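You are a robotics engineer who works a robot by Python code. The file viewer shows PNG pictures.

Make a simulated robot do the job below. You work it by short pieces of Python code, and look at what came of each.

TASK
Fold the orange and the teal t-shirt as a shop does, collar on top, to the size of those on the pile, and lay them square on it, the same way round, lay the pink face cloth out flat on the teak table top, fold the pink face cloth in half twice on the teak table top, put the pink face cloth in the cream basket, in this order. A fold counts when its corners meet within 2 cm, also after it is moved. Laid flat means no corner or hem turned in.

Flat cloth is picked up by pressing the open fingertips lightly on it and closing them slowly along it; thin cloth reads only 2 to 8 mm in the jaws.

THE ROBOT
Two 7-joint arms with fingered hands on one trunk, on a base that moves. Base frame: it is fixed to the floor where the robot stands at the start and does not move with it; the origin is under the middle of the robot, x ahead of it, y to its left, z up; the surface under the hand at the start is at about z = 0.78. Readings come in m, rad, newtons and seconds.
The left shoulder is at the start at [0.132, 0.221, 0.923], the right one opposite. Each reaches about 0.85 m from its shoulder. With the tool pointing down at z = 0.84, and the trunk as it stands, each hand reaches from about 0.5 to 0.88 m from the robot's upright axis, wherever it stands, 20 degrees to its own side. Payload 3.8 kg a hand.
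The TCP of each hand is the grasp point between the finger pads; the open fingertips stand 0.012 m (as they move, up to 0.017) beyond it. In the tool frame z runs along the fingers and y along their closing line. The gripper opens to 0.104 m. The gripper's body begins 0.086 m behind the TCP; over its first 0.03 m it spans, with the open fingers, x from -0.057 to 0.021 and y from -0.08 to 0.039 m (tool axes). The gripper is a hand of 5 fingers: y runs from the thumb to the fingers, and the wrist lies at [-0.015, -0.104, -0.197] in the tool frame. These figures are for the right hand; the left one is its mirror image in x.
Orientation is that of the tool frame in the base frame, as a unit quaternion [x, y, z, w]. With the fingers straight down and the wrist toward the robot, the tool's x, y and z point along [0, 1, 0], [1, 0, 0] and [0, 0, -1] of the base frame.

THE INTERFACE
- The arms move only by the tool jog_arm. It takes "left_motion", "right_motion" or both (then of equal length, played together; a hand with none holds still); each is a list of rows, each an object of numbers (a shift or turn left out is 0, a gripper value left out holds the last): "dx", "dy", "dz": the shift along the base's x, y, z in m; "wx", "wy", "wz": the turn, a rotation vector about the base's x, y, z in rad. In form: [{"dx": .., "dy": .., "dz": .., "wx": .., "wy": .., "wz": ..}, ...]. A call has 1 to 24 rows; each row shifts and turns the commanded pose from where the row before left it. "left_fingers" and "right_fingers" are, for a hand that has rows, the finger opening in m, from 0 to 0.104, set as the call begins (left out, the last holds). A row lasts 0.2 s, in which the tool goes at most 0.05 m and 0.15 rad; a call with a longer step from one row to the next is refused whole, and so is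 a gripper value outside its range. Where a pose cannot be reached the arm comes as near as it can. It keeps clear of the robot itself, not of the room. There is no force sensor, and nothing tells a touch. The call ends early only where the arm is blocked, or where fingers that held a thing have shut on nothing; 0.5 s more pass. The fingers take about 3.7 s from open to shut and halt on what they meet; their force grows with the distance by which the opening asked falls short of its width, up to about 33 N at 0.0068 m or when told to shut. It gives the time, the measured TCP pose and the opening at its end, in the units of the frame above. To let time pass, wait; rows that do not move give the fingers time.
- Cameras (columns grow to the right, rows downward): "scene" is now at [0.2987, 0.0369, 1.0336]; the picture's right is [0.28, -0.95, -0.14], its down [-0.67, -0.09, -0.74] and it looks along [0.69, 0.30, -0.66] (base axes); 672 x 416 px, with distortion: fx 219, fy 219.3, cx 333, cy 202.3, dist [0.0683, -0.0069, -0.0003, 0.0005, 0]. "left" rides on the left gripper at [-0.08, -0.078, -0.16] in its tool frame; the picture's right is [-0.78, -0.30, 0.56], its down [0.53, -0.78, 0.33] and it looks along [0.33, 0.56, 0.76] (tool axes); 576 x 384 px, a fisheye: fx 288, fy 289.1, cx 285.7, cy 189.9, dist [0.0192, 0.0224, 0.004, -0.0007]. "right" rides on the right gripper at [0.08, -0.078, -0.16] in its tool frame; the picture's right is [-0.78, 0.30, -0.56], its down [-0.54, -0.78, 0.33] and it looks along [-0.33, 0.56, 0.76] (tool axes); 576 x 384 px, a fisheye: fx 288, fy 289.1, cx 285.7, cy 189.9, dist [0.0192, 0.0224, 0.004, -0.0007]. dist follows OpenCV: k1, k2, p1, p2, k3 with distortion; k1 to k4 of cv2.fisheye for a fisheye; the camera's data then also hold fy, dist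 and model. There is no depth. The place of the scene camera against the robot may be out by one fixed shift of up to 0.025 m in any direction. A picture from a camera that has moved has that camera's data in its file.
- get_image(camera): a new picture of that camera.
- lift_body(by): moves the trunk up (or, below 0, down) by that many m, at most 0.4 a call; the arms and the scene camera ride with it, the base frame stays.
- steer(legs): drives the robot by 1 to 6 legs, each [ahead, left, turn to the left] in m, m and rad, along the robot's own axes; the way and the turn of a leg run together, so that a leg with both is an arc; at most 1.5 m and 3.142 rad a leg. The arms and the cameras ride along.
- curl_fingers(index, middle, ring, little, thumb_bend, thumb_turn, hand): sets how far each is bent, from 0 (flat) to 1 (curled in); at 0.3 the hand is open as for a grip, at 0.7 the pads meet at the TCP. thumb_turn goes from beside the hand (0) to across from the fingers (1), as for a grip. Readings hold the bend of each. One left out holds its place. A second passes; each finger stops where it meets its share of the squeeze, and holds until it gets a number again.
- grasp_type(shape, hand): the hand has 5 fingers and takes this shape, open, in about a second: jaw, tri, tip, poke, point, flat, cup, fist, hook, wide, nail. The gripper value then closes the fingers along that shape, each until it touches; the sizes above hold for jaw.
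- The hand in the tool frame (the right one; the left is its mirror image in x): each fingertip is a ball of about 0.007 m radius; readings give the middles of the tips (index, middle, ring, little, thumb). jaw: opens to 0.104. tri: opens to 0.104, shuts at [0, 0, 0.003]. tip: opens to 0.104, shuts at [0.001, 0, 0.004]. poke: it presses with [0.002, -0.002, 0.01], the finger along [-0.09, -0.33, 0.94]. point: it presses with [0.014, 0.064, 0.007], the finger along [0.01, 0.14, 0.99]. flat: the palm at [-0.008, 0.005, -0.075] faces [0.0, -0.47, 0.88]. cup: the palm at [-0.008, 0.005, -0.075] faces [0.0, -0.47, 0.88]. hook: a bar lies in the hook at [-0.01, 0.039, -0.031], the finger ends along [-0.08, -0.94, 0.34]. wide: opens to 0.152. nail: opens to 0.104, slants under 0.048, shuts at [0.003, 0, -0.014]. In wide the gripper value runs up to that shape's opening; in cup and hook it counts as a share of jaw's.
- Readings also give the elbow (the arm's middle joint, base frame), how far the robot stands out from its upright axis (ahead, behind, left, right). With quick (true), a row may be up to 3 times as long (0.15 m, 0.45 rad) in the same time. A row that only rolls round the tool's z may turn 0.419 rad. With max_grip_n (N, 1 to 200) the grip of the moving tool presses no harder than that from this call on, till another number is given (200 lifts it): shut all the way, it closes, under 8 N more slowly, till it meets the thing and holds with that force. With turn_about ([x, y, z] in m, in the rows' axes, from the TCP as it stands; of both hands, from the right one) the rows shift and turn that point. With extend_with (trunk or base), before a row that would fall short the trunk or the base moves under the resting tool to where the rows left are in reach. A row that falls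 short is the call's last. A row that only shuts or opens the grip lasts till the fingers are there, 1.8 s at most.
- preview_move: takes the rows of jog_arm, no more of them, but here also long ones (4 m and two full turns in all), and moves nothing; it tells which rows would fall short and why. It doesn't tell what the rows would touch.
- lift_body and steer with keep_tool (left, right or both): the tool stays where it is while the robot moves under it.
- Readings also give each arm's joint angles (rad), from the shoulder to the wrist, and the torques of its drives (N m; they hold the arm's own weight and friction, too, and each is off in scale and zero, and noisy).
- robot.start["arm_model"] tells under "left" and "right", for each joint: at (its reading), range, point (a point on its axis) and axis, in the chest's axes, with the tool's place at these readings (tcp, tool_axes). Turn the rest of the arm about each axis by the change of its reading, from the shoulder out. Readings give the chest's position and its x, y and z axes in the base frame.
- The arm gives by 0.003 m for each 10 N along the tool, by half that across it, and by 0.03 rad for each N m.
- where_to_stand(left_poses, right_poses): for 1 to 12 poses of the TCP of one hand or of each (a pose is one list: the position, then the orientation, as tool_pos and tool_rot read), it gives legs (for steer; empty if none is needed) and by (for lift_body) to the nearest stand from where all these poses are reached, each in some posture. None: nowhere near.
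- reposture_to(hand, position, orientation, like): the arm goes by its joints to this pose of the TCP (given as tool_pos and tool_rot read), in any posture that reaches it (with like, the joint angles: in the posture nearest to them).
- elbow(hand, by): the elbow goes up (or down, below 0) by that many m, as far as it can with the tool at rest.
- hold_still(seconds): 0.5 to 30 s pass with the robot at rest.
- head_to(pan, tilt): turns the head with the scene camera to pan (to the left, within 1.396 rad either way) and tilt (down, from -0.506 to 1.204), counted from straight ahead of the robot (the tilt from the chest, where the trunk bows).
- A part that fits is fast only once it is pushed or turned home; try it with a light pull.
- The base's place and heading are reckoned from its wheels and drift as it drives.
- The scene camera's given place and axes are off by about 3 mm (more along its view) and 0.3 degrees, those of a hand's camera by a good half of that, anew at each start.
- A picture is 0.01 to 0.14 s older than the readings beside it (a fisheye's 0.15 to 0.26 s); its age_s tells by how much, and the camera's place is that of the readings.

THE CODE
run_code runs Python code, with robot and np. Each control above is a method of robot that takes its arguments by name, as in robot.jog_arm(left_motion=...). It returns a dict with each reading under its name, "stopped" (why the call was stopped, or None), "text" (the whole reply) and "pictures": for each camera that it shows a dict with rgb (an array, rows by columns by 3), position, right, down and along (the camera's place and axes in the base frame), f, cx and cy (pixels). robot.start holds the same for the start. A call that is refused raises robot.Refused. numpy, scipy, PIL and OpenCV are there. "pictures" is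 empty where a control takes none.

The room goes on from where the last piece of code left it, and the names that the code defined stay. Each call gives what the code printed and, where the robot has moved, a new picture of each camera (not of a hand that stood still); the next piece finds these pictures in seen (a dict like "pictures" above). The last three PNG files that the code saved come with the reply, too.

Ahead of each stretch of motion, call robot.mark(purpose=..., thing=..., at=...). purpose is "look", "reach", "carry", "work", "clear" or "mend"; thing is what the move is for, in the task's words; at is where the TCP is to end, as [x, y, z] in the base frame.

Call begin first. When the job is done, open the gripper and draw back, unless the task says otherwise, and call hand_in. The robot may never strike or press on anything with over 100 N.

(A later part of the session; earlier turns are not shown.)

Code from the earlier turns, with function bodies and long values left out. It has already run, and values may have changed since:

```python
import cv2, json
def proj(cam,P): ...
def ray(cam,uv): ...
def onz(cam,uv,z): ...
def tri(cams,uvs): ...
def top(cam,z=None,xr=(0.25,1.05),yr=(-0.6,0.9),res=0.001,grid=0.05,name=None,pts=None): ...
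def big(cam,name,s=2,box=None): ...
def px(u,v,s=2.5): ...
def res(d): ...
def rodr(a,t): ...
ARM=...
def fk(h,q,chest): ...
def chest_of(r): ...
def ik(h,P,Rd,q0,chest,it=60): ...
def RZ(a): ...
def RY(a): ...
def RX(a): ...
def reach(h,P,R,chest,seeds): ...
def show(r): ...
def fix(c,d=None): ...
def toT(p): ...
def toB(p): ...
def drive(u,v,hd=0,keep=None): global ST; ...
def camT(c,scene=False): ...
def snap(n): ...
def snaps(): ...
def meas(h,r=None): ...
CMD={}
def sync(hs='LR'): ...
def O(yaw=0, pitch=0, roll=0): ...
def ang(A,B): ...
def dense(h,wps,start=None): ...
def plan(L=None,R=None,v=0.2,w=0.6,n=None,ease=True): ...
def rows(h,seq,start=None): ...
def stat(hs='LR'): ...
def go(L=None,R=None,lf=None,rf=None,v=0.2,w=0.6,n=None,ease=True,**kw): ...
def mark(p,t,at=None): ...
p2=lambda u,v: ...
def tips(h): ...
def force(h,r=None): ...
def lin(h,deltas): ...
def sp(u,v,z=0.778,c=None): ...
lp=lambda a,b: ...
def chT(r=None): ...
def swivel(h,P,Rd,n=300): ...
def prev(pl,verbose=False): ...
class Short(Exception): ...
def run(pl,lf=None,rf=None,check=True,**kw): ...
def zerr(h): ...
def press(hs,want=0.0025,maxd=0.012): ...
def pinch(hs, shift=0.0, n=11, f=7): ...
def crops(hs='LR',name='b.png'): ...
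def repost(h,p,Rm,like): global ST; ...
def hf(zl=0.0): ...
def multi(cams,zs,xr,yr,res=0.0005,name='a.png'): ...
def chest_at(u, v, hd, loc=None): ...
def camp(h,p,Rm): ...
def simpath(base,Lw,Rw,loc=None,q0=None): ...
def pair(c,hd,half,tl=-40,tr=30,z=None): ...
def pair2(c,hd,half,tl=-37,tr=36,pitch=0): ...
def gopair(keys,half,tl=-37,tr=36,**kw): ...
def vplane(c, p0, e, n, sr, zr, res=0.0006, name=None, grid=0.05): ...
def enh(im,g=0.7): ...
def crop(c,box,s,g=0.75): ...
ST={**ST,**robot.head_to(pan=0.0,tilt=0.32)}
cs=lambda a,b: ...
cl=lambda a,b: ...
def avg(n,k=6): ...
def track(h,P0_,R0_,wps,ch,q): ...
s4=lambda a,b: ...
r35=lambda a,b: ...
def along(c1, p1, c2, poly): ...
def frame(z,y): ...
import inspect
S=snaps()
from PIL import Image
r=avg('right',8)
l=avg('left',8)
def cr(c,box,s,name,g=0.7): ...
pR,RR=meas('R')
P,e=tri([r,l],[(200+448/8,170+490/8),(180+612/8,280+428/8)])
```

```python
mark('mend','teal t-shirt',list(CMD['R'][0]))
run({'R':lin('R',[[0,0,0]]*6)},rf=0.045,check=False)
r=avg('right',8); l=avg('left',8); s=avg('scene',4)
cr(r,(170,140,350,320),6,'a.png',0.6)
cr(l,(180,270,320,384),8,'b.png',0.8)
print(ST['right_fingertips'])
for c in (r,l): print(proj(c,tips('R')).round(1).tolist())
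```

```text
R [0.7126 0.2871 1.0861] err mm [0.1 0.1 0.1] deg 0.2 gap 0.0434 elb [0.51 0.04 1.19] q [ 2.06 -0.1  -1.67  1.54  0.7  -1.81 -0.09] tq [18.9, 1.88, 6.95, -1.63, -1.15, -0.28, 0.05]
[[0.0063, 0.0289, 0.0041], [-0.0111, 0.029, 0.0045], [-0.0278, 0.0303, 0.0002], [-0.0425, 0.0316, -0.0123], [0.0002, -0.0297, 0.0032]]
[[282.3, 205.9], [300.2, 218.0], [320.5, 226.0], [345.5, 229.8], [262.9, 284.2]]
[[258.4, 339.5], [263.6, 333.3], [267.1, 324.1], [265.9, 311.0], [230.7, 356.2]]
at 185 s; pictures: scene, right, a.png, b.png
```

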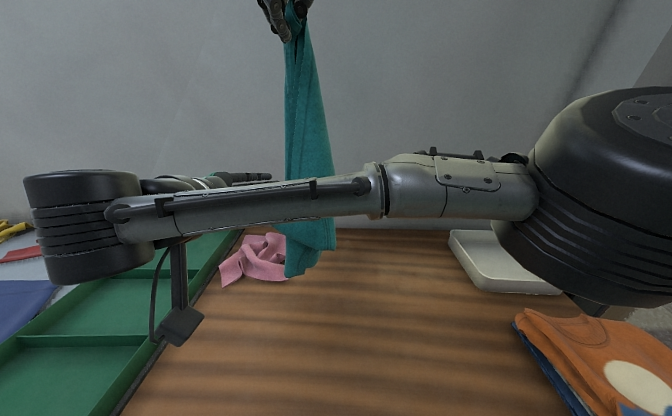

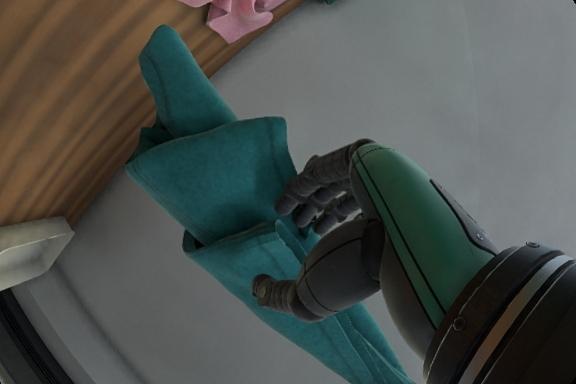

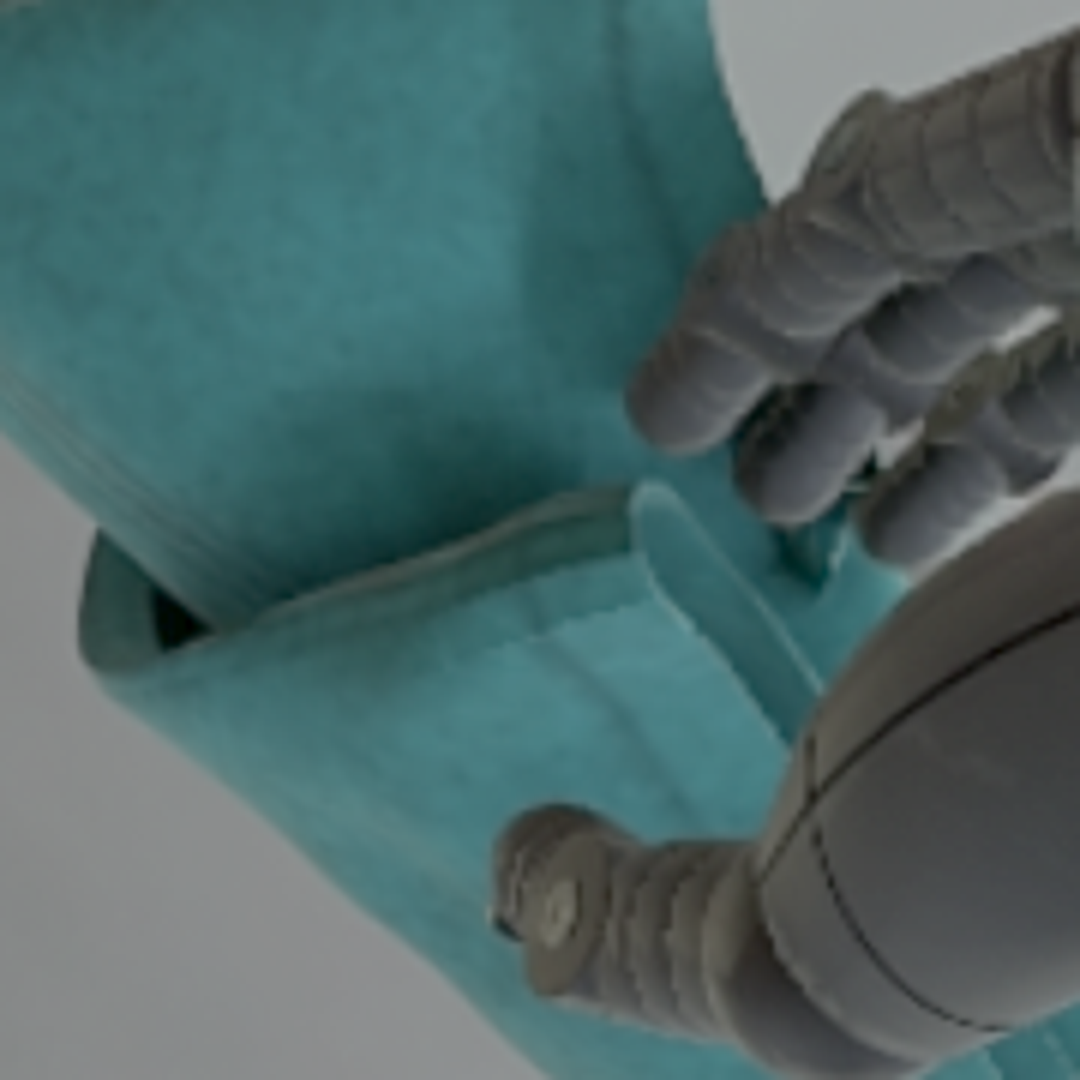

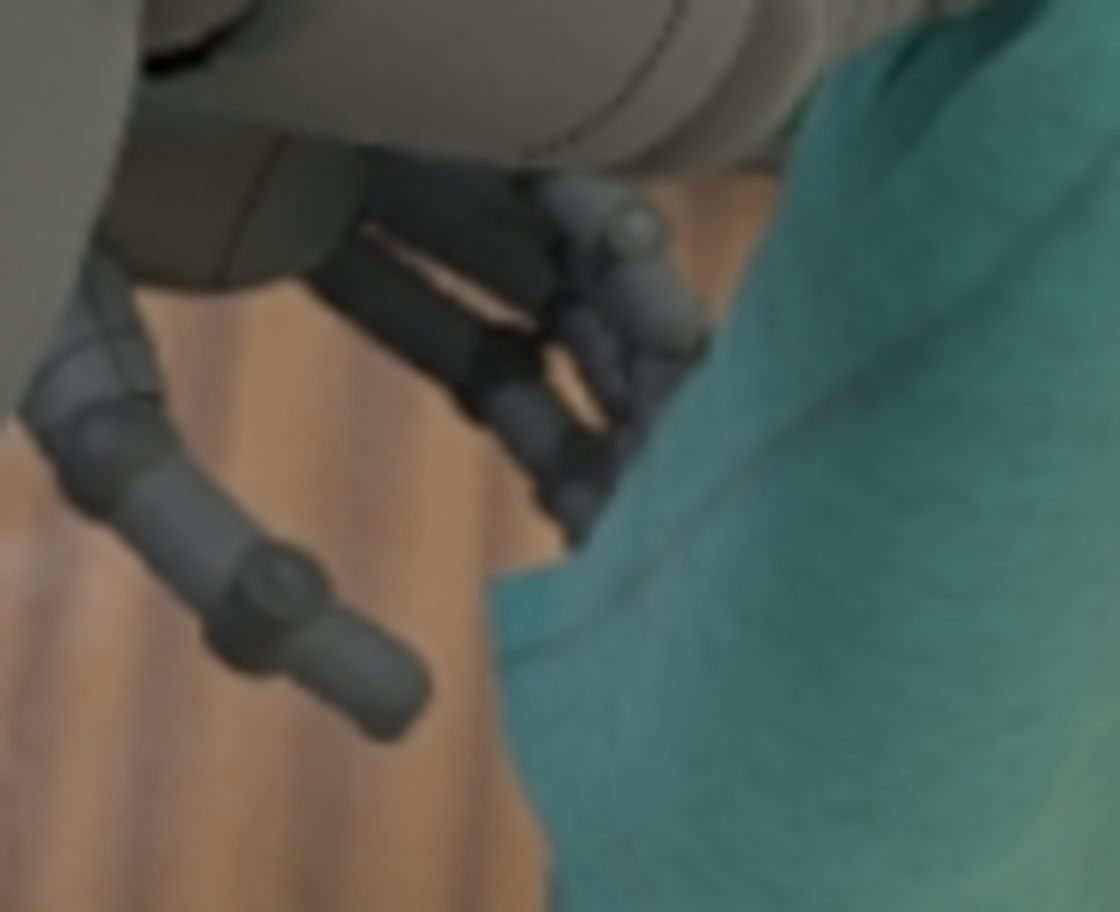

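```python
pR,RR=meas('R')
# check of the two cameras on the thumb tip
P,e=tri([r,l],[(170+545/6,140+860/6),(180+385/8,270+695/8)]);print('thumb',P.round(4),e,((P-pR)@RR).round(4))
for uv in [(650,485),(635,540),(670,490)]:
    P,e=tri([r,l],[(170+uv[0]/6,140+uv[1]/6),(180+490/8,270+580/8)]);print(P.round(4),e,((P-pR)@RR).round(4))
# stitch line at the seam
P,e=tri([r,l],[(170+530/6,140+600/6),(180+500/8,270+660/8)]);print('stitch',P.round(4),e,((P-pR)@RR).round(4))
# epipolar overlay
im=cv2.resize((np.clip(r['rgb'][140:320,170:350]/255.,0,1)**0.6*255).astype(np.uint8),None,fx=6,fy=6,interpolation=cv2.INTER_CUBIC)
for uv,col in [((490,580),(255,0,0)),((580,560),(255,255,0)),((500,660),(255,0,255)),((550,850),(0,0,255))]:
    d=ray(l,(180+uv[0]/8,270+uv[1]/8))[0]
    ts=np.arange(0.36,0.52,0.01);Ps=l['position']+ts[:,None]*d
    for t,q,PP in zip(ts,proj(r,Ps),Ps):
        x,y=int((q[0]-170+.5)*6),int((q[1]-140+.5)*6)
        cv2.circle(im,(x,y),3,col,-1);cv2.putText(im,'%.2f'%PP[2],(x+4,y),0,0.4,col,1)
Image.fromarray(im).save('/tmp/a.png')
```

```text
thumb [0.6921 0.2661 1.0965] [0.0006, 0.0006] [ 0.0032 -0.0309  0.0012]
[0.7078 0.2958 1.0727] [0.0014, 0.0014] [ 0.012   0.0082 -0.0083]
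[0.7076 0.2924 1.0769] [0.0004, 0.0004] [ 0.009   0.0041 -0.0063]
[0.708  0.2962 1.0742] [0.0024, 0.0024] [ 0.0105  0.0079 -0.0086]
stitch [0.7093 0.2783 1.0752] [0.0004, 0.0004] [ 0.013  -0.003   0.0056]
at 185 s; pictures: a.png
```

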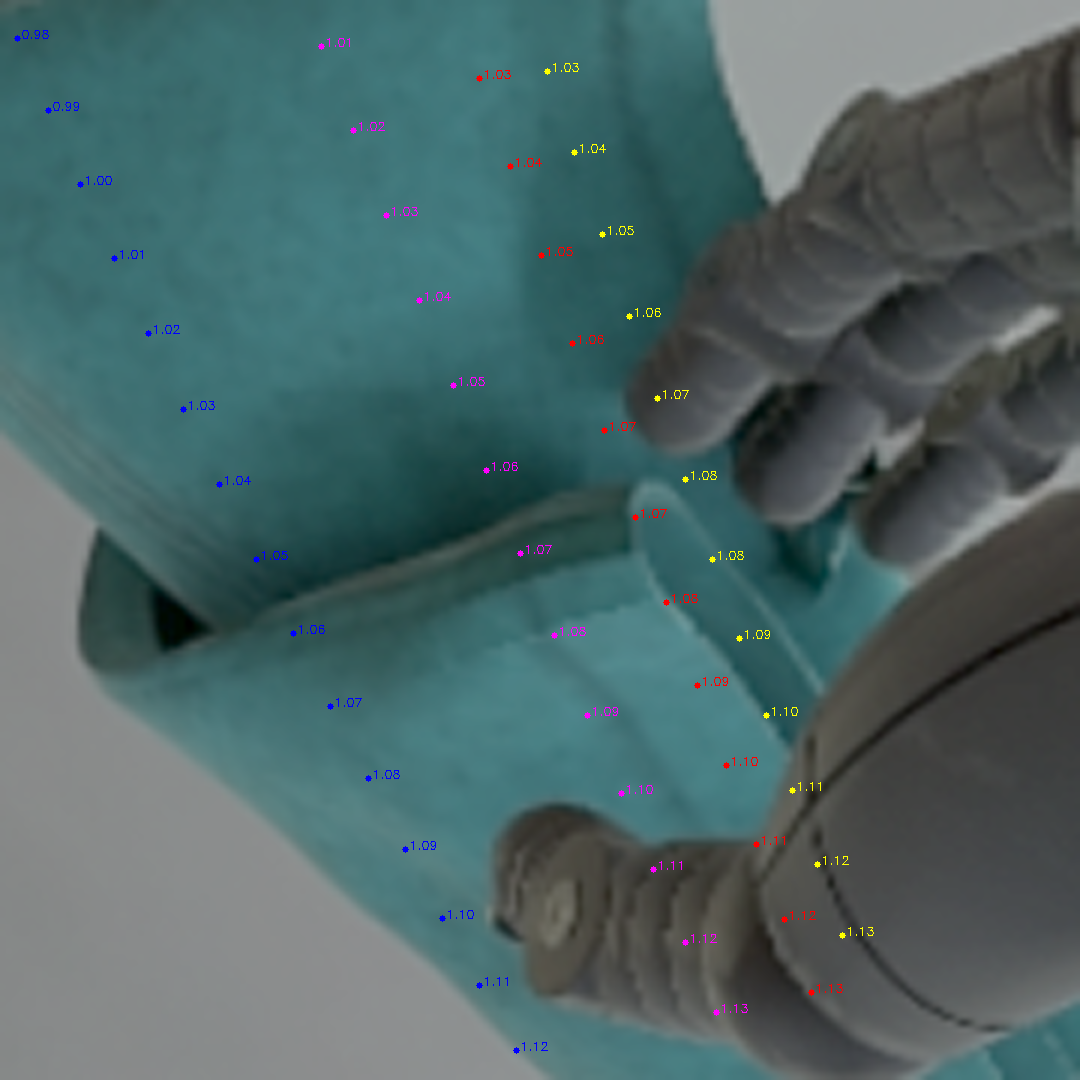

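```python
def onl(uv,z):
    d=ray(l,(180+uv[0]/8,270+uv[1]/8))[0];t=(z-l['position'][2])/d[2];return l['position']+t*d
pts={'corner':onl((490,580),1.076),'stitch':onl((500,660),1.076),'seam':onl((550,850),1.059),'hem':onl((580,560),1.10),'hemb':onl((580,560),1.075),'st2':onl((570,628),1.09)}
for k,P in pts.items(): print(k,P.round(4),((P-pR)@RR).round(4), (proj(r,P)-[170,140])*6)
a=pts['seam']-pts['corner'];b=pts['hem']-pts['corner'];n=np.cross(a,b);n/=np.linalg.norm(n);print(n,n@RR)
print('tips',tips('R').round(3))
cr(s,(200,0,400,300),4,'b.png',0.7)
cr(l,(200,220,376,384),6,'c.png',0.8)
```

```text
corner [0.7077 0.2931 1.076 ] [ 0.0096  0.005  -0.0067] [637.78161858 528.71797264]
stitch [0.7094 0.2784 1.076 ] [ 0.0121 -0.0031  0.0055] [539.55411792 603.47316825]
seam [0.7173 0.249  1.059 ] [ 0.0307 -0.0092  0.0344] [283.2286124  616.64694279]
hem [0.7231 0.2881 1.1   ] [-0.0168  0.0015  0.0047] [753.07790041 683.45327621]
hemb [0.7232 0.2973 1.075 ] [0.0036 0.0181 0.0004] [681.01139222 472.91264458]
st2 [0.7214 0.2796 1.09  ] [-0.0053 -0.0007  0.011 ] [643.04261534 664.39112944]
[-0.81775078 -0.35366321  0.45409911] [-0.01511597 -0.94782596 -0.31842968]
tips [[0.732 0.301 1.068]
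 [0.739 0.304 1.083]
 [0.743 0.312 1.098]
 [0.741 0.325 1.112]
 [0.695 0.266 1.098]]
at 185 s; pictures: b.png, c.png
```

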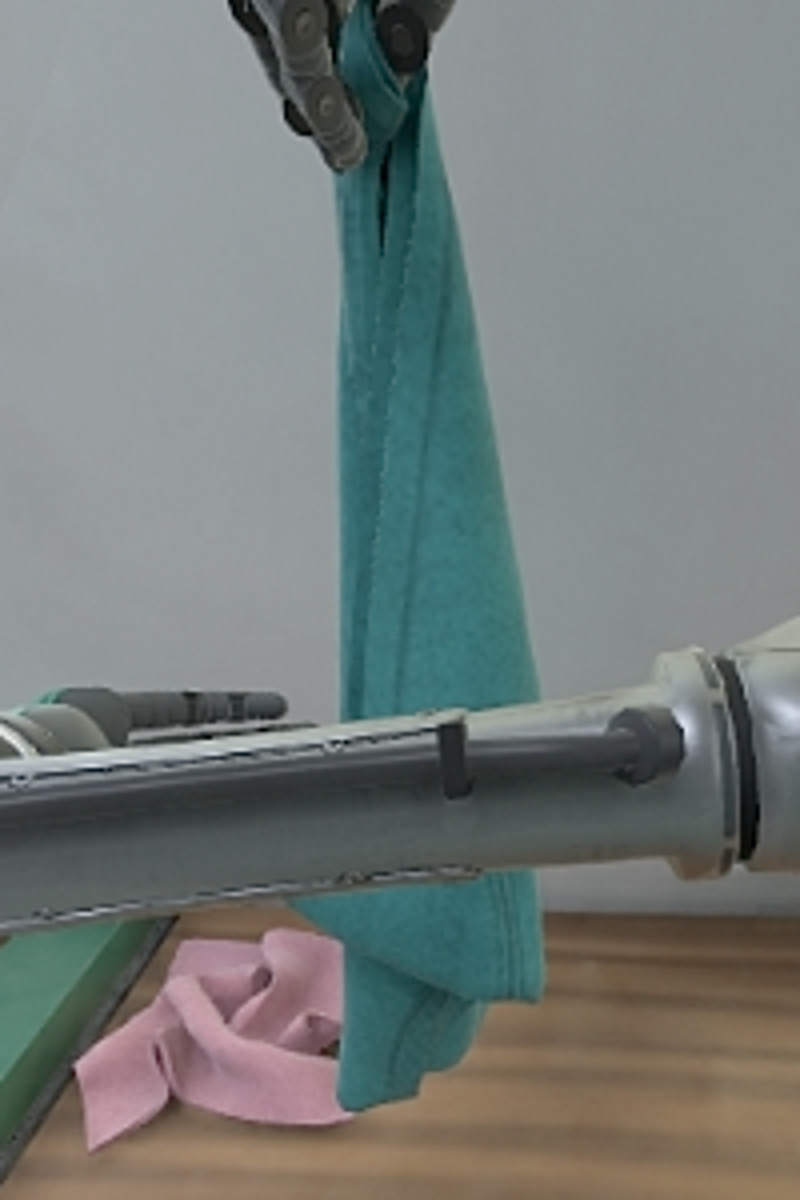

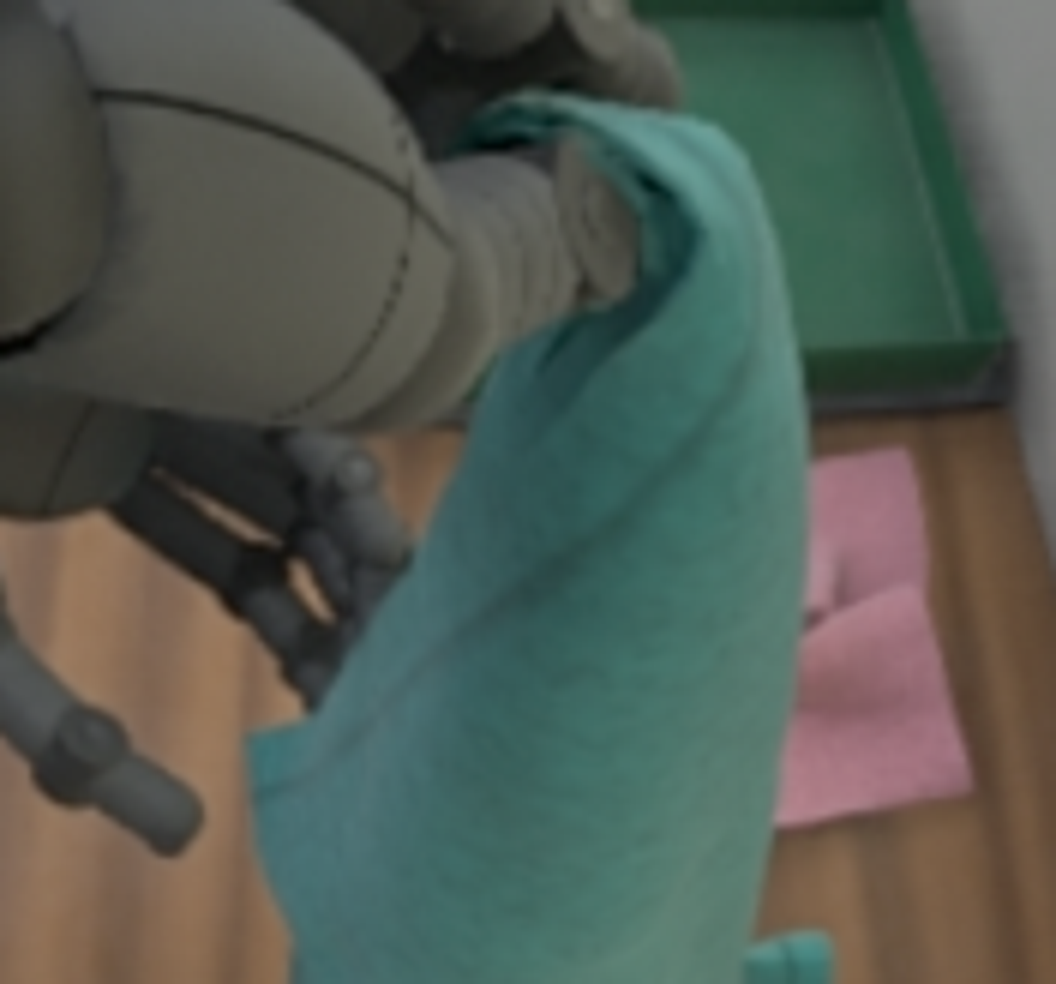

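```python
p0,R0_=CMD['R']
tgt=p0+R0_@np.array([0.001,-0.008,0.023])
mark('mend','teal t-shirt',list(tgt))
go(R=[(tgt,R0_)],rf=0.036,n=4)
r=avg('right',8); l=avg('left',8)
cr(r,(170,140,350,320),6,'a.png',0.6)
cr(l,(180,270,320,384),8,'b.png',0.8)
print(ST['right_fingertips'])
```

```text
R [0.7218 0.2645 1.0865] err mm [-0.2 -0.   0.3] deg 0.4 gap 0.0358 elb [0.52 0.02 1.19] q [ 2.06 -0.02 -1.67  1.61  0.69 -1.8  -0.1 ] tq [19.49, 1.22, 7.25, -1.45, -1.15, -0.31, 0.1]
[[0.0066, 0.0253, 0.0042], [-0.0114, 0.0256, 0.0037], [-0.028, 0.0251, 0.0005], [-0.0427, 0.0278, -0.0114], [0.0001, -0.0257, 0.0025]]
at 187 s; pictures: scene, right, a.png, b.png
```

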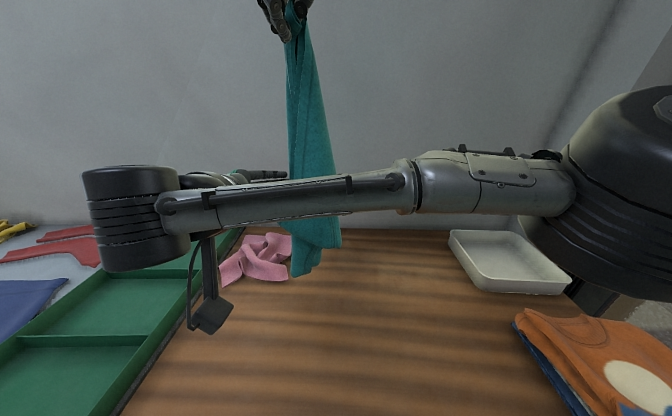

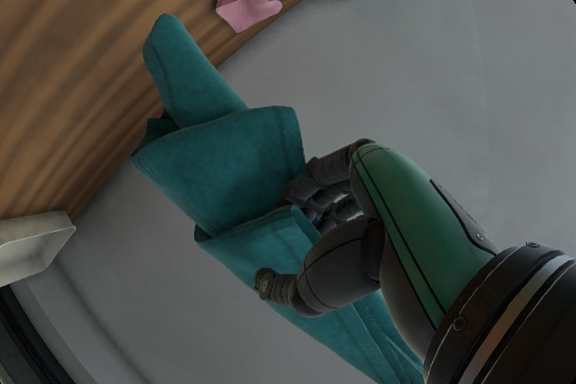

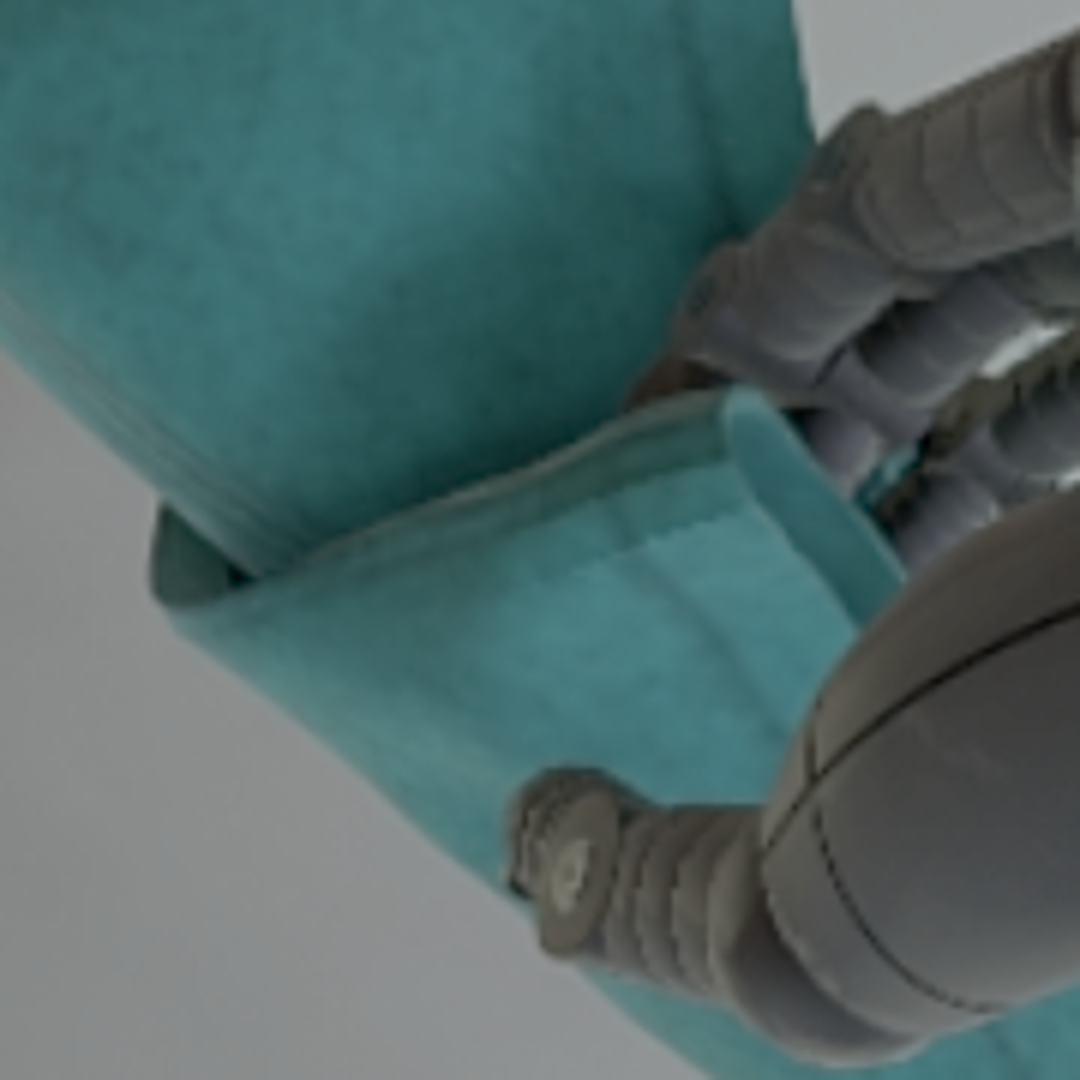

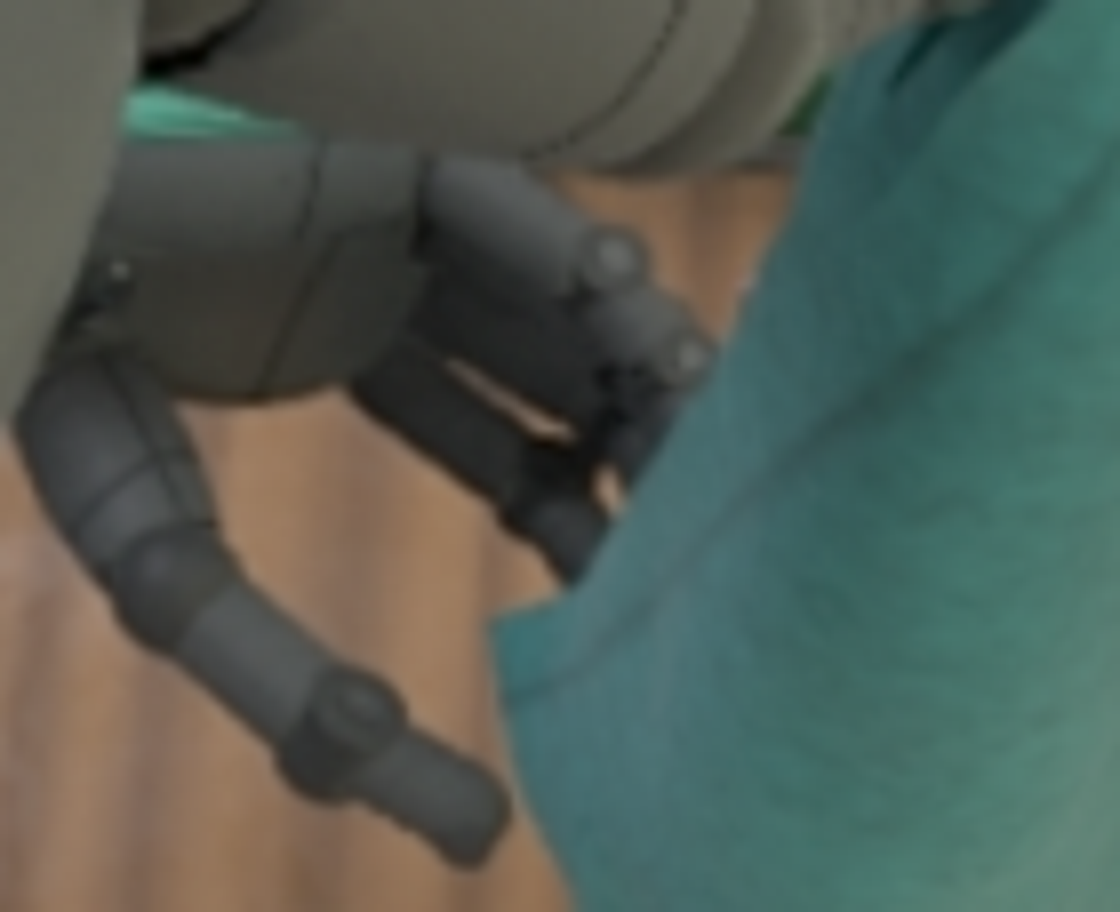

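```python
pR,RR=meas('R')
P,e=tri([r,l],[(170+730/6,140+440/6),(180+490/8,270+622/8)]);print(P.round(4),e,((P-pR)@RR).round(4))
P,e=tri([r,l],[(170+620/6,140+520/6),(180+503/8,270+703/8)]);print('stitch',P.round(4),e,((P-pR)@RR).round(4))
p0,R0_=CMD['R']
d=R0_@np.array([0,0.005,0.004])
mark('reach','teal t-shirt',list(p0+d))
run({'R':lin('R',[d/5]*5+[[0,0,0]]*6)},rf=0,max_grip_n=9,check=False)
r=avg('right',8); l=avg('left',8)
cr(r,(170,140,350,320),6,'a.png',0.6)
cr(l,(180,270,320,384),8,'b.png',0.8)
print(ST['right_fingertips'])
```

```text
[0.7077 0.286  1.0745] [0.0002, 0.0002] [ 0.0114  0.0096 -0.0241]
stitch [0.71   0.2713 1.0742] [0.0001, 0.0001] [ 0.0141  0.0019 -0.0116]
R [0.7286 0.2642 1.0838] err mm [ 0.7 -0.5  0.1] deg 0.4 gap 0.0 elb [0.52 0.02 1.19] q [ 2.06 -0.02 -1.68  1.59  0.69 -1.78 -0.1 ] tq [19.47, 1.71, 7.06, -1.59, -1.14, -0.29, 0.06]
[[0.0068, 0.0023, 0.0038], [-0.0113, 0.0019, 0.0041], [-0.0285, -0.0004, 0.0002], [-0.0433, 0.003, -0.0119], [-0.0002, -0.01, 0.0039]]
at 189 s; pictures: scene, right, a.png, b.png
```

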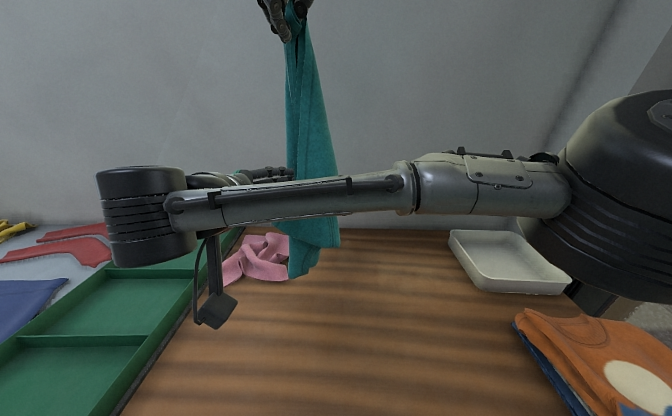

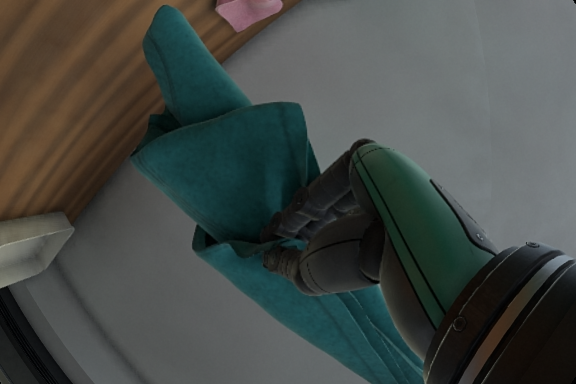

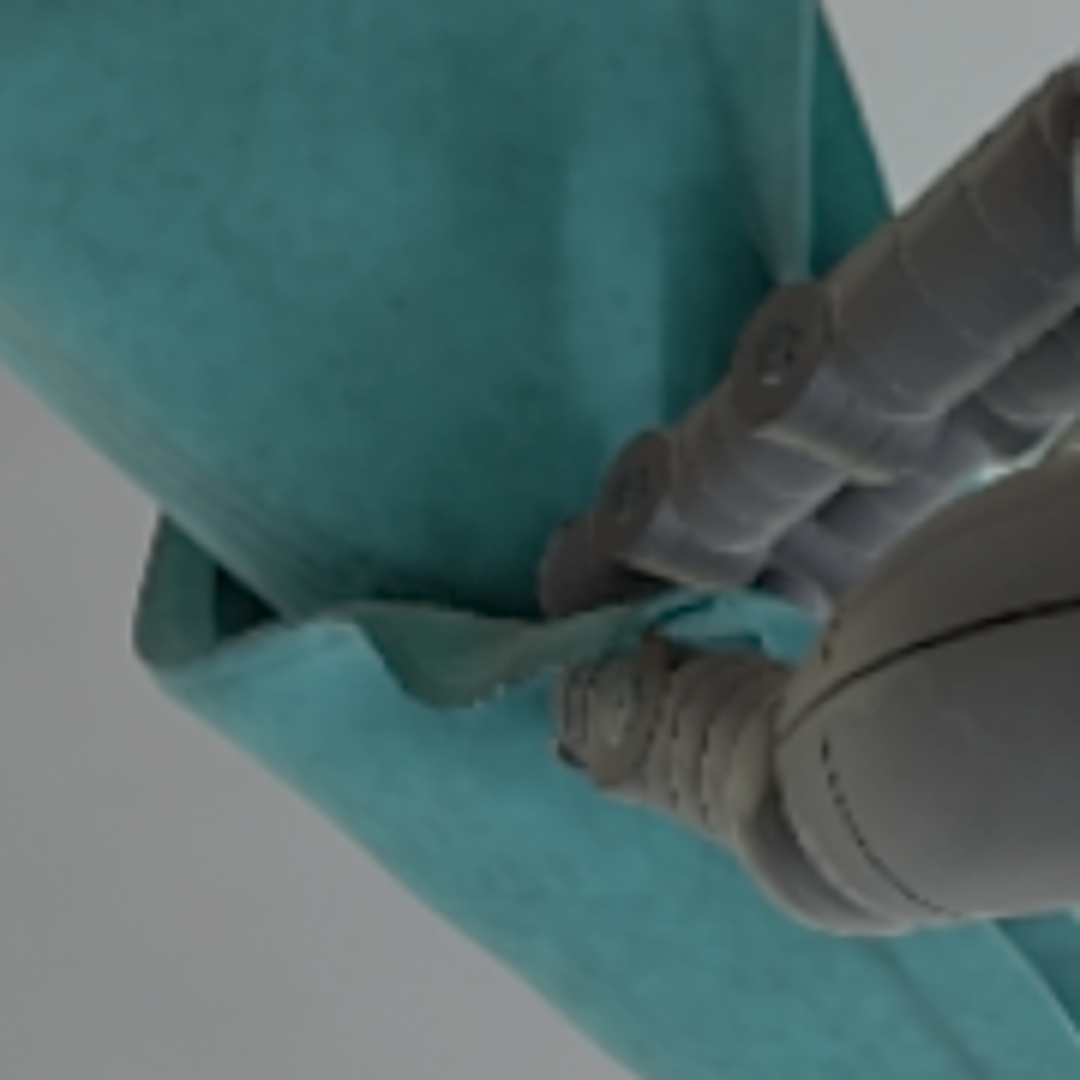

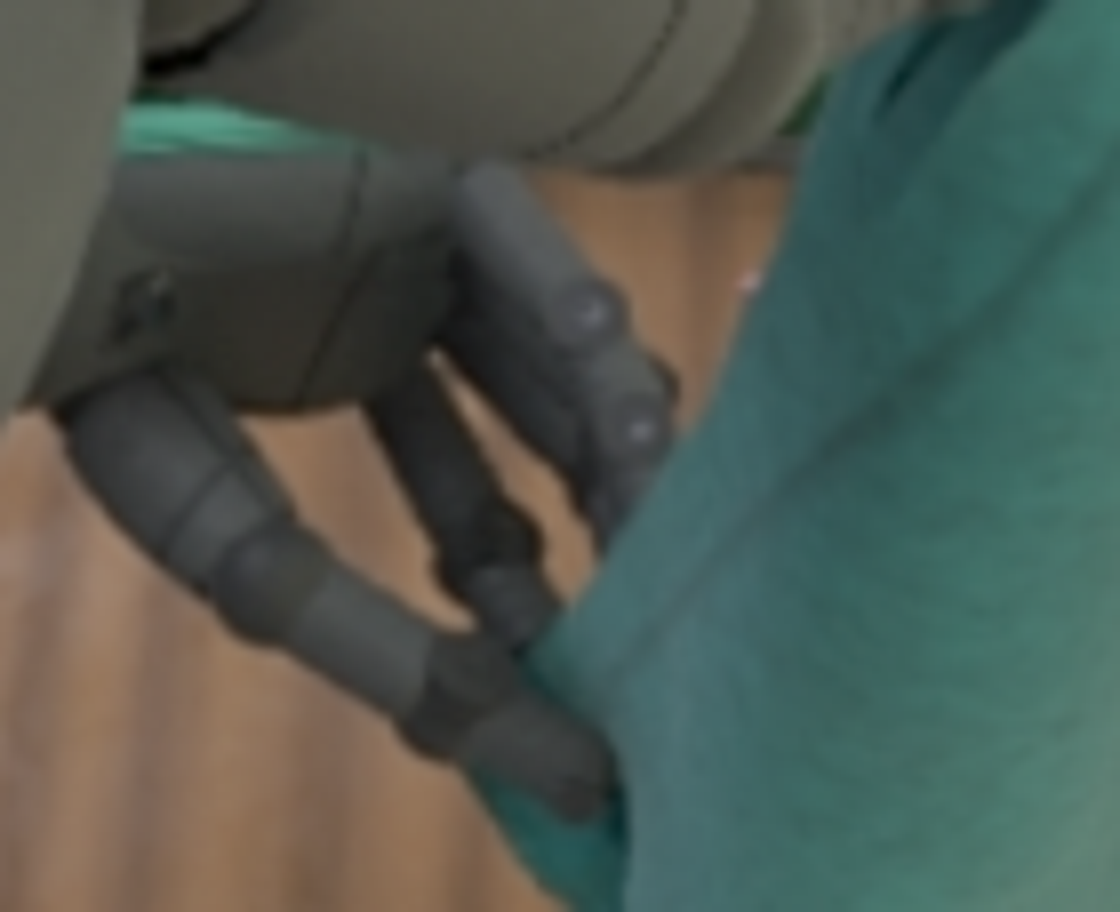

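```python
from scipy.spatial.transform import Rotation as Rot, Slerp
def sl(A,B,s): return Slerp([0,1],Rot.from_matrix([A,B]))(s).as_matrix()
Lw=[([0.75,0.29,1.32],O(78,8,-32)),([0.74,0.30,1.32],O(42,8,-18)),([0.72,0.29,1.305],O(10,10,-6)),([0.70,0.27,1.29],O(-10,12,0))]
Rw=[([0.68,0.27,1.105],sl(CMD['R'][1],O(75,5,-50),0.6)),([0.635,0.20,1.17],O(80,5,-45)),([0.645,0.09,1.23],O(92,10,-30)),([0.69,0.03,1.29],O(100,10,-15))]
print(ARM['right']['rg'].T)
simpath((0.171,0.199,1.5),Lw,Rw)
pl=plan(Lw,Rw,v=0.15,w=0.55)
print(len(pl['L']),[round(float(np.linalg.norm(a[0]-b[0])),3) for a,b in zip(pl['L'],pl['R'])])
prev(pl,True)
```

```text
[[-1.15192 -0.40143 -2.56563  0.03491 -2.86234 -2.00713 -3.00197]
 [ 2.96706  2.56563  2.56563  2.51327  2.86234  2.00713  3.00197]]
0  L e0.000 m0.18(j1) elb[0.39 0.41 1.35] wr[0.61 0.19 1.46] R e0.000 m0.41(j6) elb[ 0.52 -0.06  1.18] wr[0.49 0.26 1.23] cams 0.434
1  L e0.000 m0.18(j1) elb[0.38 0.48 1.35] wr[0.59 0.27 1.49] R e0.000 m0.34(j4) elb[ 0.48 -0.18  1.15] wr[0.49 0.11 1.31] cams 0.356
2  L e0.000 m0.22(j1) elb[0.38 0.52 1.34] wr[0.58 0.3  1.48] R e0.000 m0.58(j6) elb[ 0.44 -0.23  1.14] wr[ 0.56 -0.05  1.39] cams 0.291
3  L e0.000 m0.25(j1) elb[0.38 0.55 1.32] wr[0.56 0.31 1.46] R e0.000 m0.13(j6) elb[ 0.48 -0.17  1.21] wr[ 0.68 -0.11  1.46] cams 0.300
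22 [0.237, 0.236, 0.235, 0.233, 0.23, 0.228, 0.225, 0.22, 0.216, 0.213, 0.211, 0.209, 0.208, 0.209, 0.213, 0.218, 0.223, 0.228, 0.231, 0.233, 0.236, 0.24]
every row is in reach
at 189 s; pictures: scene
```

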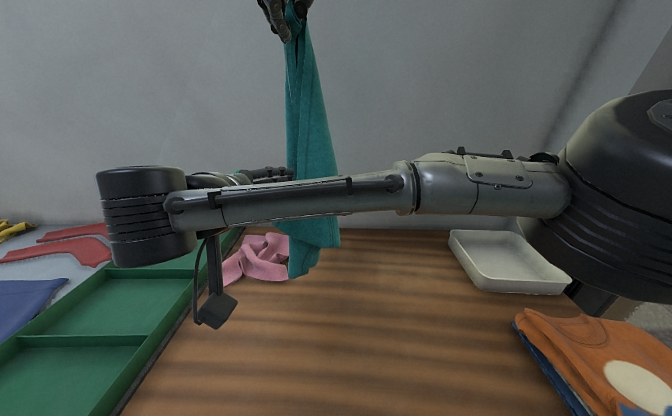

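```python
mark('work','teal t-shirt',[0.69,0.03,1.29])
run(pl)
s=avg('scene',3)
cr(s,(150,0,550,380),3,'a.png',0.8)
print(ST['left_fingertips'],ST['right_fingertips'])
```

```text
L [0.7002 0.2695 1.2897] err mm [ 0.2 -0.5 -0.3] deg 0.4 gap 0.0 elb [0.4  0.55 1.3 ] q [ 2.58  0.55 -1.57  1.49  1.64 -1.43  0.8 ] tq [11.33, -0.03, 5.92, -3.49, -0.73, 0.55, -0.05]
R [0.6906 0.03   1.2902] err mm [ 0.6 -0.   0.2] deg 0.4 gap 0.0 elb [ 0.48 -0.16  1.2 ] q [ 2.05  0.59 -0.77  1.02  1.99 -1.9  -0.93] tq [19.76, -0.82, 4.29, 1.04, 0.38, 1.18, 0.11]
[[-0.0081, 0.0028, 0.0035], [0.0116, 0.0014, 0.0047], [0.0276, -0.0008, 0.0003], [0.0426, 0.0019, -0.0135], [0.0001, -0.0083, 0.0031]] [[0.0068, 0.0023, 0.0038], [-0.0113, 0.0019, 0.0041], [-0.0285, -0.0004, 0.0002], [-0.0433, 0.003, -0.0119], [-0.0004, -0.0092, 0.0026]]
at 194 s; pictures: scene, right, left, a.png
```

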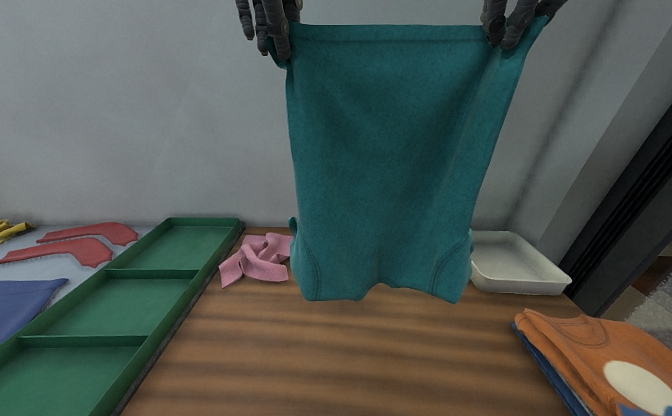

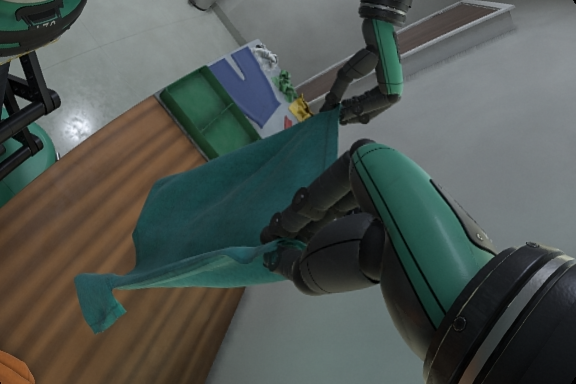

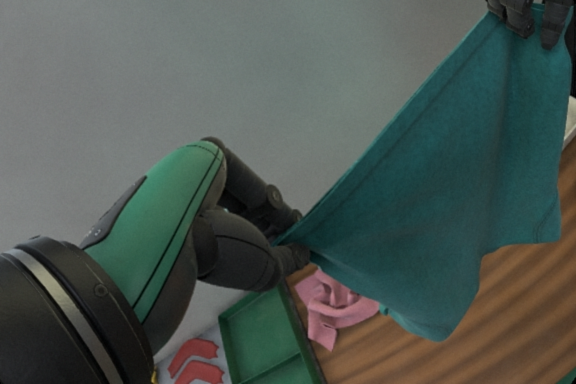

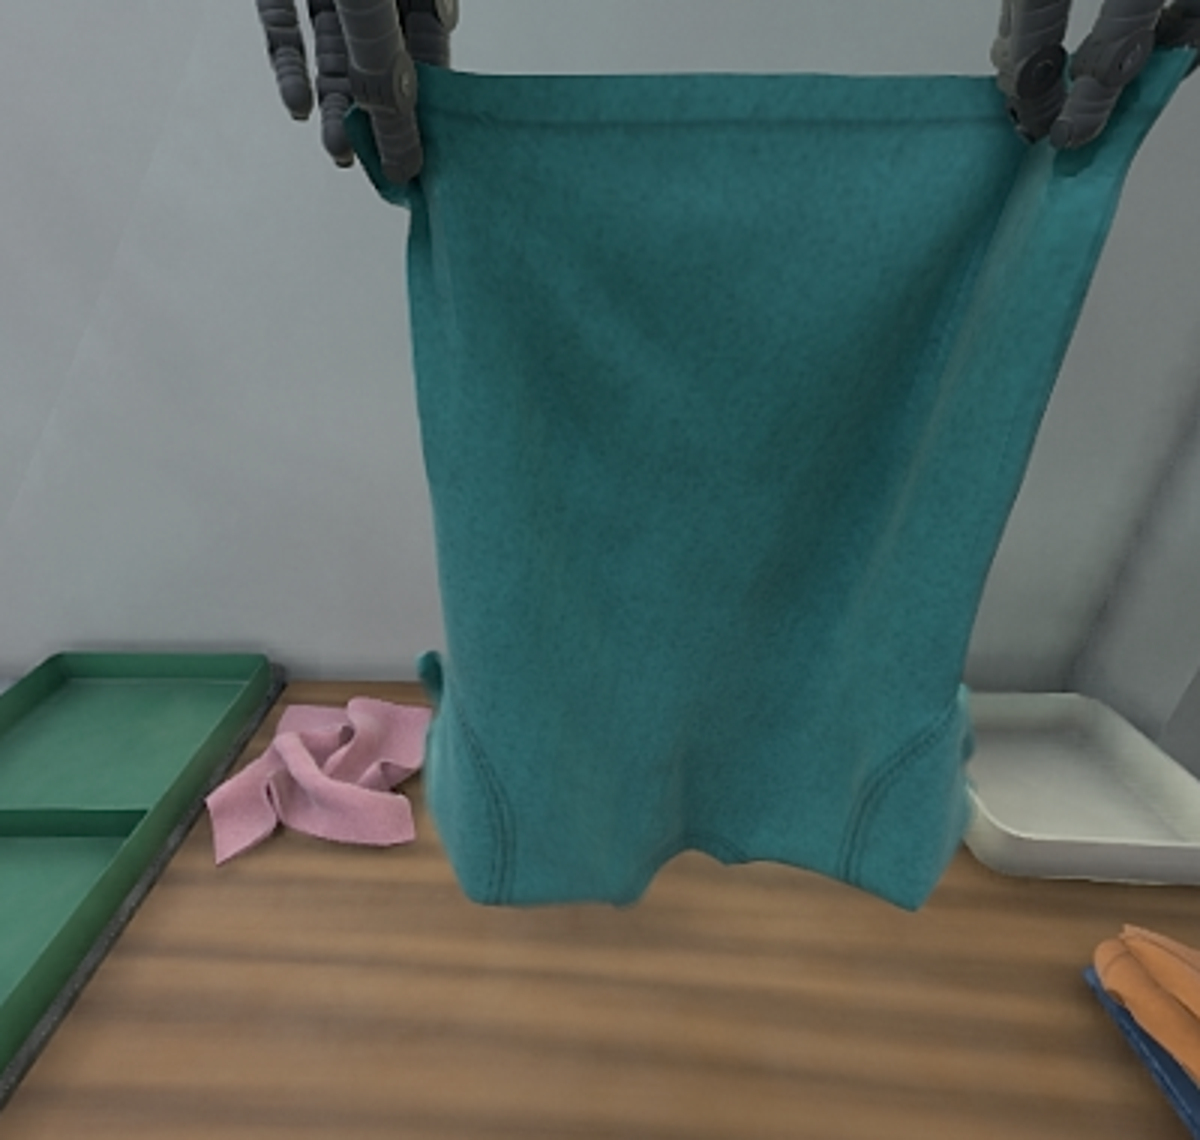

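```python
r=avg('right',8); l=avg('left',8); s=avg('scene',6)
cr(r,(40,90,360,370),4,'a.png',0.7)
cr(l,(270,0,576,370),3,'b.png',0.7)
vplane(s,(0.695,0),(0,1,0),None,(-0.1,0.4),(0.8,1.35),res=0.0005,name='/tmp/c.png')
print(s['position'],r['position'],l['position'])
```

```text
[0.38686122 0.2104572  1.2597    ] [ 0.59145862 -0.08949003  1.4082    ] [0.57756249 0.2097175  1.4307    ]
at 199 s; pictures: a.png, b.png, c.png
```

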